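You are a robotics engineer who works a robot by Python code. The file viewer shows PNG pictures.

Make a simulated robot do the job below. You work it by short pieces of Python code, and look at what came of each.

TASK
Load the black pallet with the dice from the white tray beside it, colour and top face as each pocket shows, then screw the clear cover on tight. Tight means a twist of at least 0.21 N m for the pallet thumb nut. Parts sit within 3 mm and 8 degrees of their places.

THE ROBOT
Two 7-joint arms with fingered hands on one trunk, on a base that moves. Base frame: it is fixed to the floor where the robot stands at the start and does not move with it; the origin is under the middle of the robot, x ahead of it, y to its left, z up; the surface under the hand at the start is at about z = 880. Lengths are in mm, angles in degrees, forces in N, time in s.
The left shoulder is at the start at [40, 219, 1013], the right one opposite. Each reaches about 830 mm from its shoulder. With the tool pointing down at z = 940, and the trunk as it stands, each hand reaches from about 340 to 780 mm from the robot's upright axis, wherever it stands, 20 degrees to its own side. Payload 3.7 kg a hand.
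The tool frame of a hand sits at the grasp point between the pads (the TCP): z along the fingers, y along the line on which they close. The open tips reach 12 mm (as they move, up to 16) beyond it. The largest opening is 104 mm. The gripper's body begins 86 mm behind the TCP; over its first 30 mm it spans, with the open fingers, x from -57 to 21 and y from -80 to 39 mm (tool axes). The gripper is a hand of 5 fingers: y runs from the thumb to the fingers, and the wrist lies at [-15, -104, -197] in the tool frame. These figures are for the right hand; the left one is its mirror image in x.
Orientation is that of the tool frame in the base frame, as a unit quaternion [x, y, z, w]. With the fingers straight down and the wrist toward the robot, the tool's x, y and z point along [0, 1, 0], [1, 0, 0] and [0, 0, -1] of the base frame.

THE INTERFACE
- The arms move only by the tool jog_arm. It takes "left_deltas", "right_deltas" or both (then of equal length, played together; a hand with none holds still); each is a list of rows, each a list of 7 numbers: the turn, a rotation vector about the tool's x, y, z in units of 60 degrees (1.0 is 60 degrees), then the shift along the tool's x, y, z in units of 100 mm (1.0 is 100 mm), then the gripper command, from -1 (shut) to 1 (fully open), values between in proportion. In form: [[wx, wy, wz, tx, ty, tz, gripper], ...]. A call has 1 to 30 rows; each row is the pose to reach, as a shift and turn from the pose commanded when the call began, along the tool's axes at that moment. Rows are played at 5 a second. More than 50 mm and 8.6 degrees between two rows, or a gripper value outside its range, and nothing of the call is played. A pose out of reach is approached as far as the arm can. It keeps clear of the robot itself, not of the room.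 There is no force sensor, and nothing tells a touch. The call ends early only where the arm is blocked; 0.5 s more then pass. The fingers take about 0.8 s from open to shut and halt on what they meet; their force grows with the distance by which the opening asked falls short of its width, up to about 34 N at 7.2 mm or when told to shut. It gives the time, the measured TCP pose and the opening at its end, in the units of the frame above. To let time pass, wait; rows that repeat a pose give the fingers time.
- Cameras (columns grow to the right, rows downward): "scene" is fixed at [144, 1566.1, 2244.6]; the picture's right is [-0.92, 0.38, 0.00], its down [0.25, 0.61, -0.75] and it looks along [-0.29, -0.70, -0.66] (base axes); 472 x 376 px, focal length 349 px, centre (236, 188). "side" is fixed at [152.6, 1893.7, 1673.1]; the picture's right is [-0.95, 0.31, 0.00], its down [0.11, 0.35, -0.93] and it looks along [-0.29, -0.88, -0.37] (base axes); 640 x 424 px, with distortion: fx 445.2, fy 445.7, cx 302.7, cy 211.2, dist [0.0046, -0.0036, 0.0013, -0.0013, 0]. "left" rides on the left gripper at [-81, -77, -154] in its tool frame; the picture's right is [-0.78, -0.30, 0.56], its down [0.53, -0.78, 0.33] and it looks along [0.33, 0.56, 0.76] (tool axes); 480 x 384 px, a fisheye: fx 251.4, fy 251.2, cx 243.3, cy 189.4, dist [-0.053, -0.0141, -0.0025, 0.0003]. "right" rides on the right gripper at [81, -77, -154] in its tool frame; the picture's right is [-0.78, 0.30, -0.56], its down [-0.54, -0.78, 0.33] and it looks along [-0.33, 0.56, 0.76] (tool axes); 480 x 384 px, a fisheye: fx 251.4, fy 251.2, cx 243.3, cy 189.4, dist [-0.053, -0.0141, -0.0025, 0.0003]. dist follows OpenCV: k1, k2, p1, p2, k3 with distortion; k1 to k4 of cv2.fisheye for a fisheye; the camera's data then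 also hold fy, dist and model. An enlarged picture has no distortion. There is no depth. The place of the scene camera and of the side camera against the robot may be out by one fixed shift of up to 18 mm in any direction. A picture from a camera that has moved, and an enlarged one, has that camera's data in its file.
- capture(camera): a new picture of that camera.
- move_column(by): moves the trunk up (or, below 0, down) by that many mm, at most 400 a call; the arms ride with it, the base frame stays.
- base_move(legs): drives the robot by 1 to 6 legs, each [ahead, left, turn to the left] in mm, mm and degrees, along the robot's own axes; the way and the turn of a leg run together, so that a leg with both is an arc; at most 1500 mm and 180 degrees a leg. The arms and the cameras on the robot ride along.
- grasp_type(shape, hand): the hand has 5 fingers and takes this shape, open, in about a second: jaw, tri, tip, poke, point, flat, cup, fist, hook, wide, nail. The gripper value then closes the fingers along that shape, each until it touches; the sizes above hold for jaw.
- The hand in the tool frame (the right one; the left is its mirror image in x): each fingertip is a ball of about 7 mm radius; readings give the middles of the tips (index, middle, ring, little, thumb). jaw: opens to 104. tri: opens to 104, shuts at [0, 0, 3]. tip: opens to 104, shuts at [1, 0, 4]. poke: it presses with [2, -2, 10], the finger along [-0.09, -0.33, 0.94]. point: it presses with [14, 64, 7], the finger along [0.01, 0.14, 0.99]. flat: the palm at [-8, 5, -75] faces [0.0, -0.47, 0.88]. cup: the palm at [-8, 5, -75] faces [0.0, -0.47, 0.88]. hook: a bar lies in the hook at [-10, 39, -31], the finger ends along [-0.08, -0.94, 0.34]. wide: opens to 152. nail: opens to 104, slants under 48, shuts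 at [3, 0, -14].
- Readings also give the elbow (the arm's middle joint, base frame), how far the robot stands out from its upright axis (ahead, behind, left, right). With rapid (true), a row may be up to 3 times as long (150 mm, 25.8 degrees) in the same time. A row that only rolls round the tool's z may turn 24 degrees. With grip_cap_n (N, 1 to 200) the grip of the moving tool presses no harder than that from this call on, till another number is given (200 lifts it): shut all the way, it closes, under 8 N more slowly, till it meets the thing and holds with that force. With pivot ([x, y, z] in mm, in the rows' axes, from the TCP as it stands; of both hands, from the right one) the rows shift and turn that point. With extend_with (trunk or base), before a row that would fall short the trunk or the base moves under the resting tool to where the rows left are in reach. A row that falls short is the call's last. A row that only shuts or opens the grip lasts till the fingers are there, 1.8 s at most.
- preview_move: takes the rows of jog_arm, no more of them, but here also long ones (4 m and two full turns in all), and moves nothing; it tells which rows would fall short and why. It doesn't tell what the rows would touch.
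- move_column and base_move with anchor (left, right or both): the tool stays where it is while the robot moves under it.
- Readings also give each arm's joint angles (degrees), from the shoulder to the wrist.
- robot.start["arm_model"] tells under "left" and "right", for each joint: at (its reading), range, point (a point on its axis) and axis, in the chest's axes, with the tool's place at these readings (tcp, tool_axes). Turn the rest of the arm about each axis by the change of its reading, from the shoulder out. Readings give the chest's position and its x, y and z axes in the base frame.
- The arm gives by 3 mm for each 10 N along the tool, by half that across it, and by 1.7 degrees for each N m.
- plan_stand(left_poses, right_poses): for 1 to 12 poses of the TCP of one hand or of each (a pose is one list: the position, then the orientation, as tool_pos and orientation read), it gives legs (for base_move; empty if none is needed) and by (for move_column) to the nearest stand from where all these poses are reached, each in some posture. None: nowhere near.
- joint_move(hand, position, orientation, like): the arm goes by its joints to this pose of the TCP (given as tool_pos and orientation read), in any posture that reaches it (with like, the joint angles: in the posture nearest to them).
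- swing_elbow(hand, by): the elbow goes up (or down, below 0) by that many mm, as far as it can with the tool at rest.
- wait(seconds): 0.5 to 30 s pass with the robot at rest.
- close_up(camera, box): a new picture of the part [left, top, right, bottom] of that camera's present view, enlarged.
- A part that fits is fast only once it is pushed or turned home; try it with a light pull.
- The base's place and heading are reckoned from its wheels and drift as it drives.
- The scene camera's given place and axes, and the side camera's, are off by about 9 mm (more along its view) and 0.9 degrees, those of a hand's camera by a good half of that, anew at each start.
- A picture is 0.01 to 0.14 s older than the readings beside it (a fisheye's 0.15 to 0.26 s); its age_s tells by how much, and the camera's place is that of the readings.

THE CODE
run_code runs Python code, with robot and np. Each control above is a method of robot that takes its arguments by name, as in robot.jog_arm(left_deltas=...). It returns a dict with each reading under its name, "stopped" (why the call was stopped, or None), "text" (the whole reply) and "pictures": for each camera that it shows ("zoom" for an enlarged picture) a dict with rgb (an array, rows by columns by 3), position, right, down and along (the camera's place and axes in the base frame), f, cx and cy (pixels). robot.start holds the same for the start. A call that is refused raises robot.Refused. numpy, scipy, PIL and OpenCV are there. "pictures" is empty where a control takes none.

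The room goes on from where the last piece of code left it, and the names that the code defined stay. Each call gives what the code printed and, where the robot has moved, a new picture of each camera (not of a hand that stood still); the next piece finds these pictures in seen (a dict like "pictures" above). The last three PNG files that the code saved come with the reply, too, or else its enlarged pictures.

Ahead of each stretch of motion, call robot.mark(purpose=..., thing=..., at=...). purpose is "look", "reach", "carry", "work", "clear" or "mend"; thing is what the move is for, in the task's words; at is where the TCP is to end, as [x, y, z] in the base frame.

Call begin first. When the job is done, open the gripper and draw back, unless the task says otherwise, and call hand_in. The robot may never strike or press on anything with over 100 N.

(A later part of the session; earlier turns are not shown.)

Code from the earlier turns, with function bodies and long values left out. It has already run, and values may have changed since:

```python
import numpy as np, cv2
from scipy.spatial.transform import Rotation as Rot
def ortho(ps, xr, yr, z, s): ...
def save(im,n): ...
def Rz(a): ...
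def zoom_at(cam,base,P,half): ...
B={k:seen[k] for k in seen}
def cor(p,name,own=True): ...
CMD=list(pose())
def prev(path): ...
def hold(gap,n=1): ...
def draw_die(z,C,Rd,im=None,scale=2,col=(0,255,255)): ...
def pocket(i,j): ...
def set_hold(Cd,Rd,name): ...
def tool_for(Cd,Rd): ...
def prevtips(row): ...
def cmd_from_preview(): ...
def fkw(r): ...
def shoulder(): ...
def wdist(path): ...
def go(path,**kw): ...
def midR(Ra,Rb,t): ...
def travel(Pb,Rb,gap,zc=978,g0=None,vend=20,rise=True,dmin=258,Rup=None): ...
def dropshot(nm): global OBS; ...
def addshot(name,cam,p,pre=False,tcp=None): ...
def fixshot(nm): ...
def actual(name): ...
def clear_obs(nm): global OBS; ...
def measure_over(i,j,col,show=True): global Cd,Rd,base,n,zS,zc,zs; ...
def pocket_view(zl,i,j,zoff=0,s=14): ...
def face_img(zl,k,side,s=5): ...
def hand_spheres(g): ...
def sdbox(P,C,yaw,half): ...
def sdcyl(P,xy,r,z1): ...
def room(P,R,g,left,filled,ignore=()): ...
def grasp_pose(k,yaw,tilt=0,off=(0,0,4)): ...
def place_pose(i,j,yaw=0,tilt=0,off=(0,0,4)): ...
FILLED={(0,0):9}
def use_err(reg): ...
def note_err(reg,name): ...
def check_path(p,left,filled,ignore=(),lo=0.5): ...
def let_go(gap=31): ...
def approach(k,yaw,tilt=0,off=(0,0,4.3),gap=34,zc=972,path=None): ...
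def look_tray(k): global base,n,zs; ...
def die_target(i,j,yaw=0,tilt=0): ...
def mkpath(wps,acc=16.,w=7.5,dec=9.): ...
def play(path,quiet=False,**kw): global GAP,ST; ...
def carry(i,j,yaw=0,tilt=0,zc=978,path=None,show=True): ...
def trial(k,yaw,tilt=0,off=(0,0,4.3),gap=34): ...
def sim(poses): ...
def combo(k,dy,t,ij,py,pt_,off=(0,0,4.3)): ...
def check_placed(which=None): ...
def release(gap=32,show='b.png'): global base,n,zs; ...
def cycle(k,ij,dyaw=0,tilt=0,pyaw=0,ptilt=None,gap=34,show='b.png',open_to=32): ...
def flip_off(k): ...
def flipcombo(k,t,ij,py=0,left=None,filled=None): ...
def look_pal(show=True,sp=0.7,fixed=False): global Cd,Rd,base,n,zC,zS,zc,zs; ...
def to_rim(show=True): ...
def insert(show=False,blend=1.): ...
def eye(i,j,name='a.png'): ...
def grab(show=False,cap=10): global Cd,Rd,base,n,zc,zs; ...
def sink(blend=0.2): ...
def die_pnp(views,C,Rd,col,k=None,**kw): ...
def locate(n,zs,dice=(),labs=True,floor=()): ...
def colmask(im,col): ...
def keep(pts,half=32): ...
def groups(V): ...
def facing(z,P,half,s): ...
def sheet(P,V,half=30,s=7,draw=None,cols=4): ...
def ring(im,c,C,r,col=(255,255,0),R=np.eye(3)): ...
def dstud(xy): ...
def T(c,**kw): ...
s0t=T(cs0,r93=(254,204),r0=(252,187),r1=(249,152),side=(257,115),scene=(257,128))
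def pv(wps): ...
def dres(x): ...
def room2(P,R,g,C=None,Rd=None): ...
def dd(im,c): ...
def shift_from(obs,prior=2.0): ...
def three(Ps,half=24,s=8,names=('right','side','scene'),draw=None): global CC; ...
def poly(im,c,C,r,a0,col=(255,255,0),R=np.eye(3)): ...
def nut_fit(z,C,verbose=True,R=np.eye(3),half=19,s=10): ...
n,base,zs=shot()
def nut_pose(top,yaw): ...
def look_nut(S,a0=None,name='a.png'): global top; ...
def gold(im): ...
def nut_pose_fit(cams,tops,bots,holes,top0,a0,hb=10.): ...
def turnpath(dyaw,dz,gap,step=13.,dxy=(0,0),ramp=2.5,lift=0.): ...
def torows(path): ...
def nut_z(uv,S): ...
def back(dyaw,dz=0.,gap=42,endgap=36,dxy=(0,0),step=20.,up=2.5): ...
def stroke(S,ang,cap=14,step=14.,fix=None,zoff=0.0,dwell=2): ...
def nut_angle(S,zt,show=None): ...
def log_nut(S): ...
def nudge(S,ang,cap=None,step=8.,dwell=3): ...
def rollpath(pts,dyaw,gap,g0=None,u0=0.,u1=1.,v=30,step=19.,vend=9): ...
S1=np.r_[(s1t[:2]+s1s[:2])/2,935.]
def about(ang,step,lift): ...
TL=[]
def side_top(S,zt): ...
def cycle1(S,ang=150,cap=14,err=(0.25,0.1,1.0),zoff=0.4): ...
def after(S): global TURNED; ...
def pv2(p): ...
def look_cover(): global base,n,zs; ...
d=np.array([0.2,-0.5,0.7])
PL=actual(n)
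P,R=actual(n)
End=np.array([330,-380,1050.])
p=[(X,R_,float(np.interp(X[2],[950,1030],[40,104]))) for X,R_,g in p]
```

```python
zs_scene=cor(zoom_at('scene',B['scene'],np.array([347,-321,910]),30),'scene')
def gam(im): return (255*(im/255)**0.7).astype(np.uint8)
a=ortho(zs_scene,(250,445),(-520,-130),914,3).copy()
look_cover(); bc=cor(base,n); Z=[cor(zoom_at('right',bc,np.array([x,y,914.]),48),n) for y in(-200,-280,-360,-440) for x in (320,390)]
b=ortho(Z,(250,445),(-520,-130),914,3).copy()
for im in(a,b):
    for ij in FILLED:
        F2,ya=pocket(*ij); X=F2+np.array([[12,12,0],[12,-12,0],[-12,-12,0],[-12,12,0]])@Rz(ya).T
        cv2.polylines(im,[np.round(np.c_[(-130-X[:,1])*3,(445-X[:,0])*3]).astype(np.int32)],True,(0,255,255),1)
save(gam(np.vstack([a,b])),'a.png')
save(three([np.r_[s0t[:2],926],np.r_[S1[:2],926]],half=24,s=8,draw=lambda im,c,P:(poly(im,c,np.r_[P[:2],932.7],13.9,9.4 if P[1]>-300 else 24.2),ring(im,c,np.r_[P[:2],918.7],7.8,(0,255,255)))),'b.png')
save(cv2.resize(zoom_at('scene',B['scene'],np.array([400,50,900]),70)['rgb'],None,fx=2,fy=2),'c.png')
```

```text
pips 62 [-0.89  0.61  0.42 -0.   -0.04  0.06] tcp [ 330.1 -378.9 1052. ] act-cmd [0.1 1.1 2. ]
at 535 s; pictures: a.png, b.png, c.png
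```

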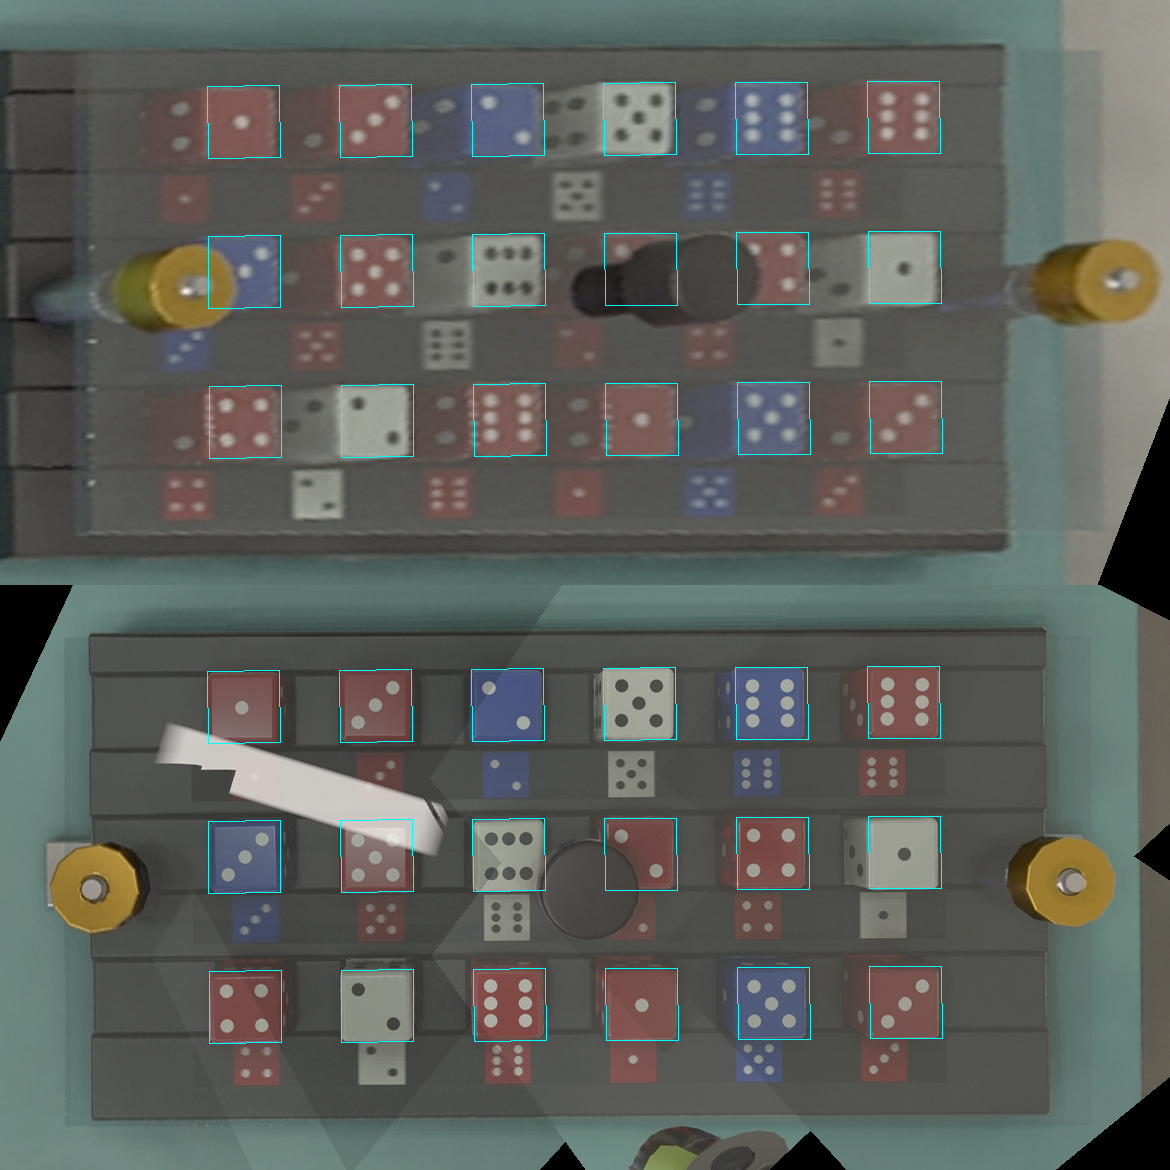

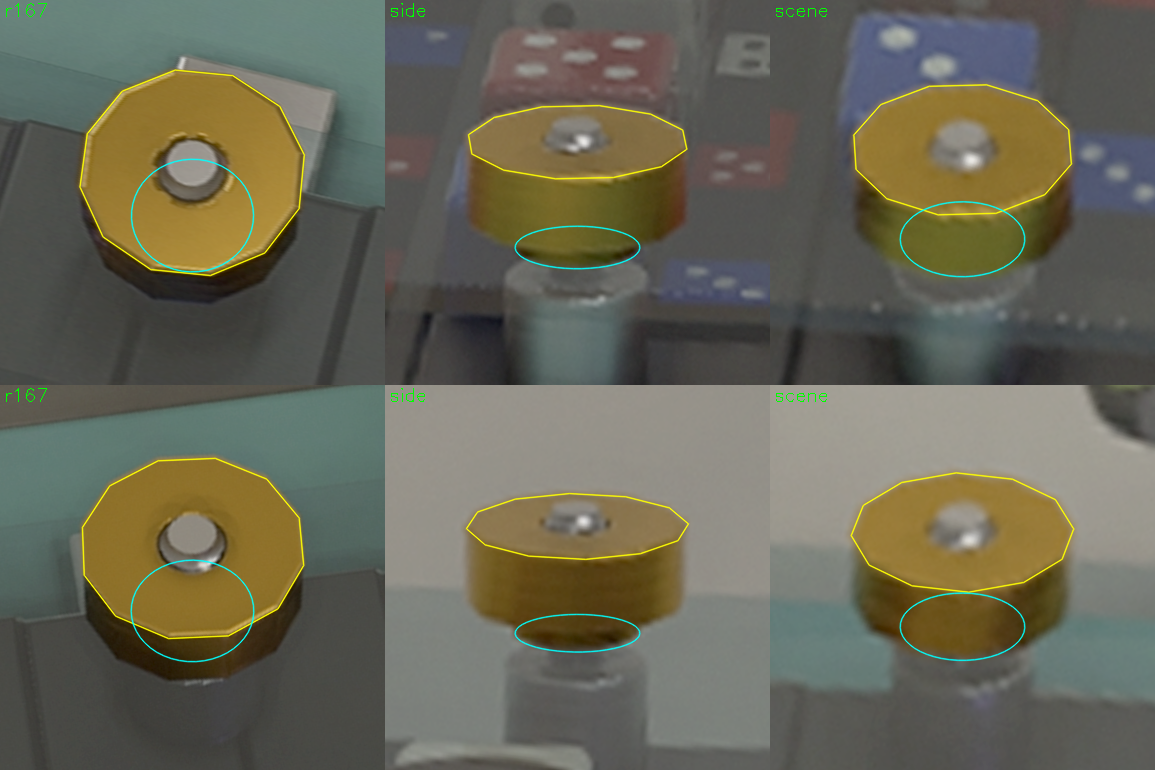

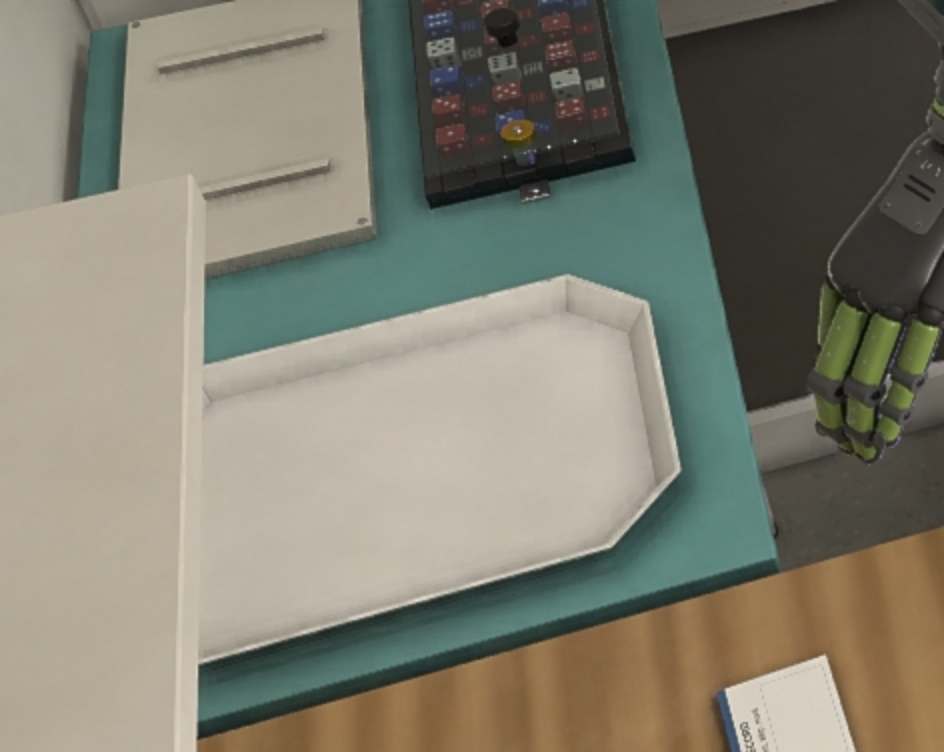

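Request:
hand_in()

```text
Handed in.
```

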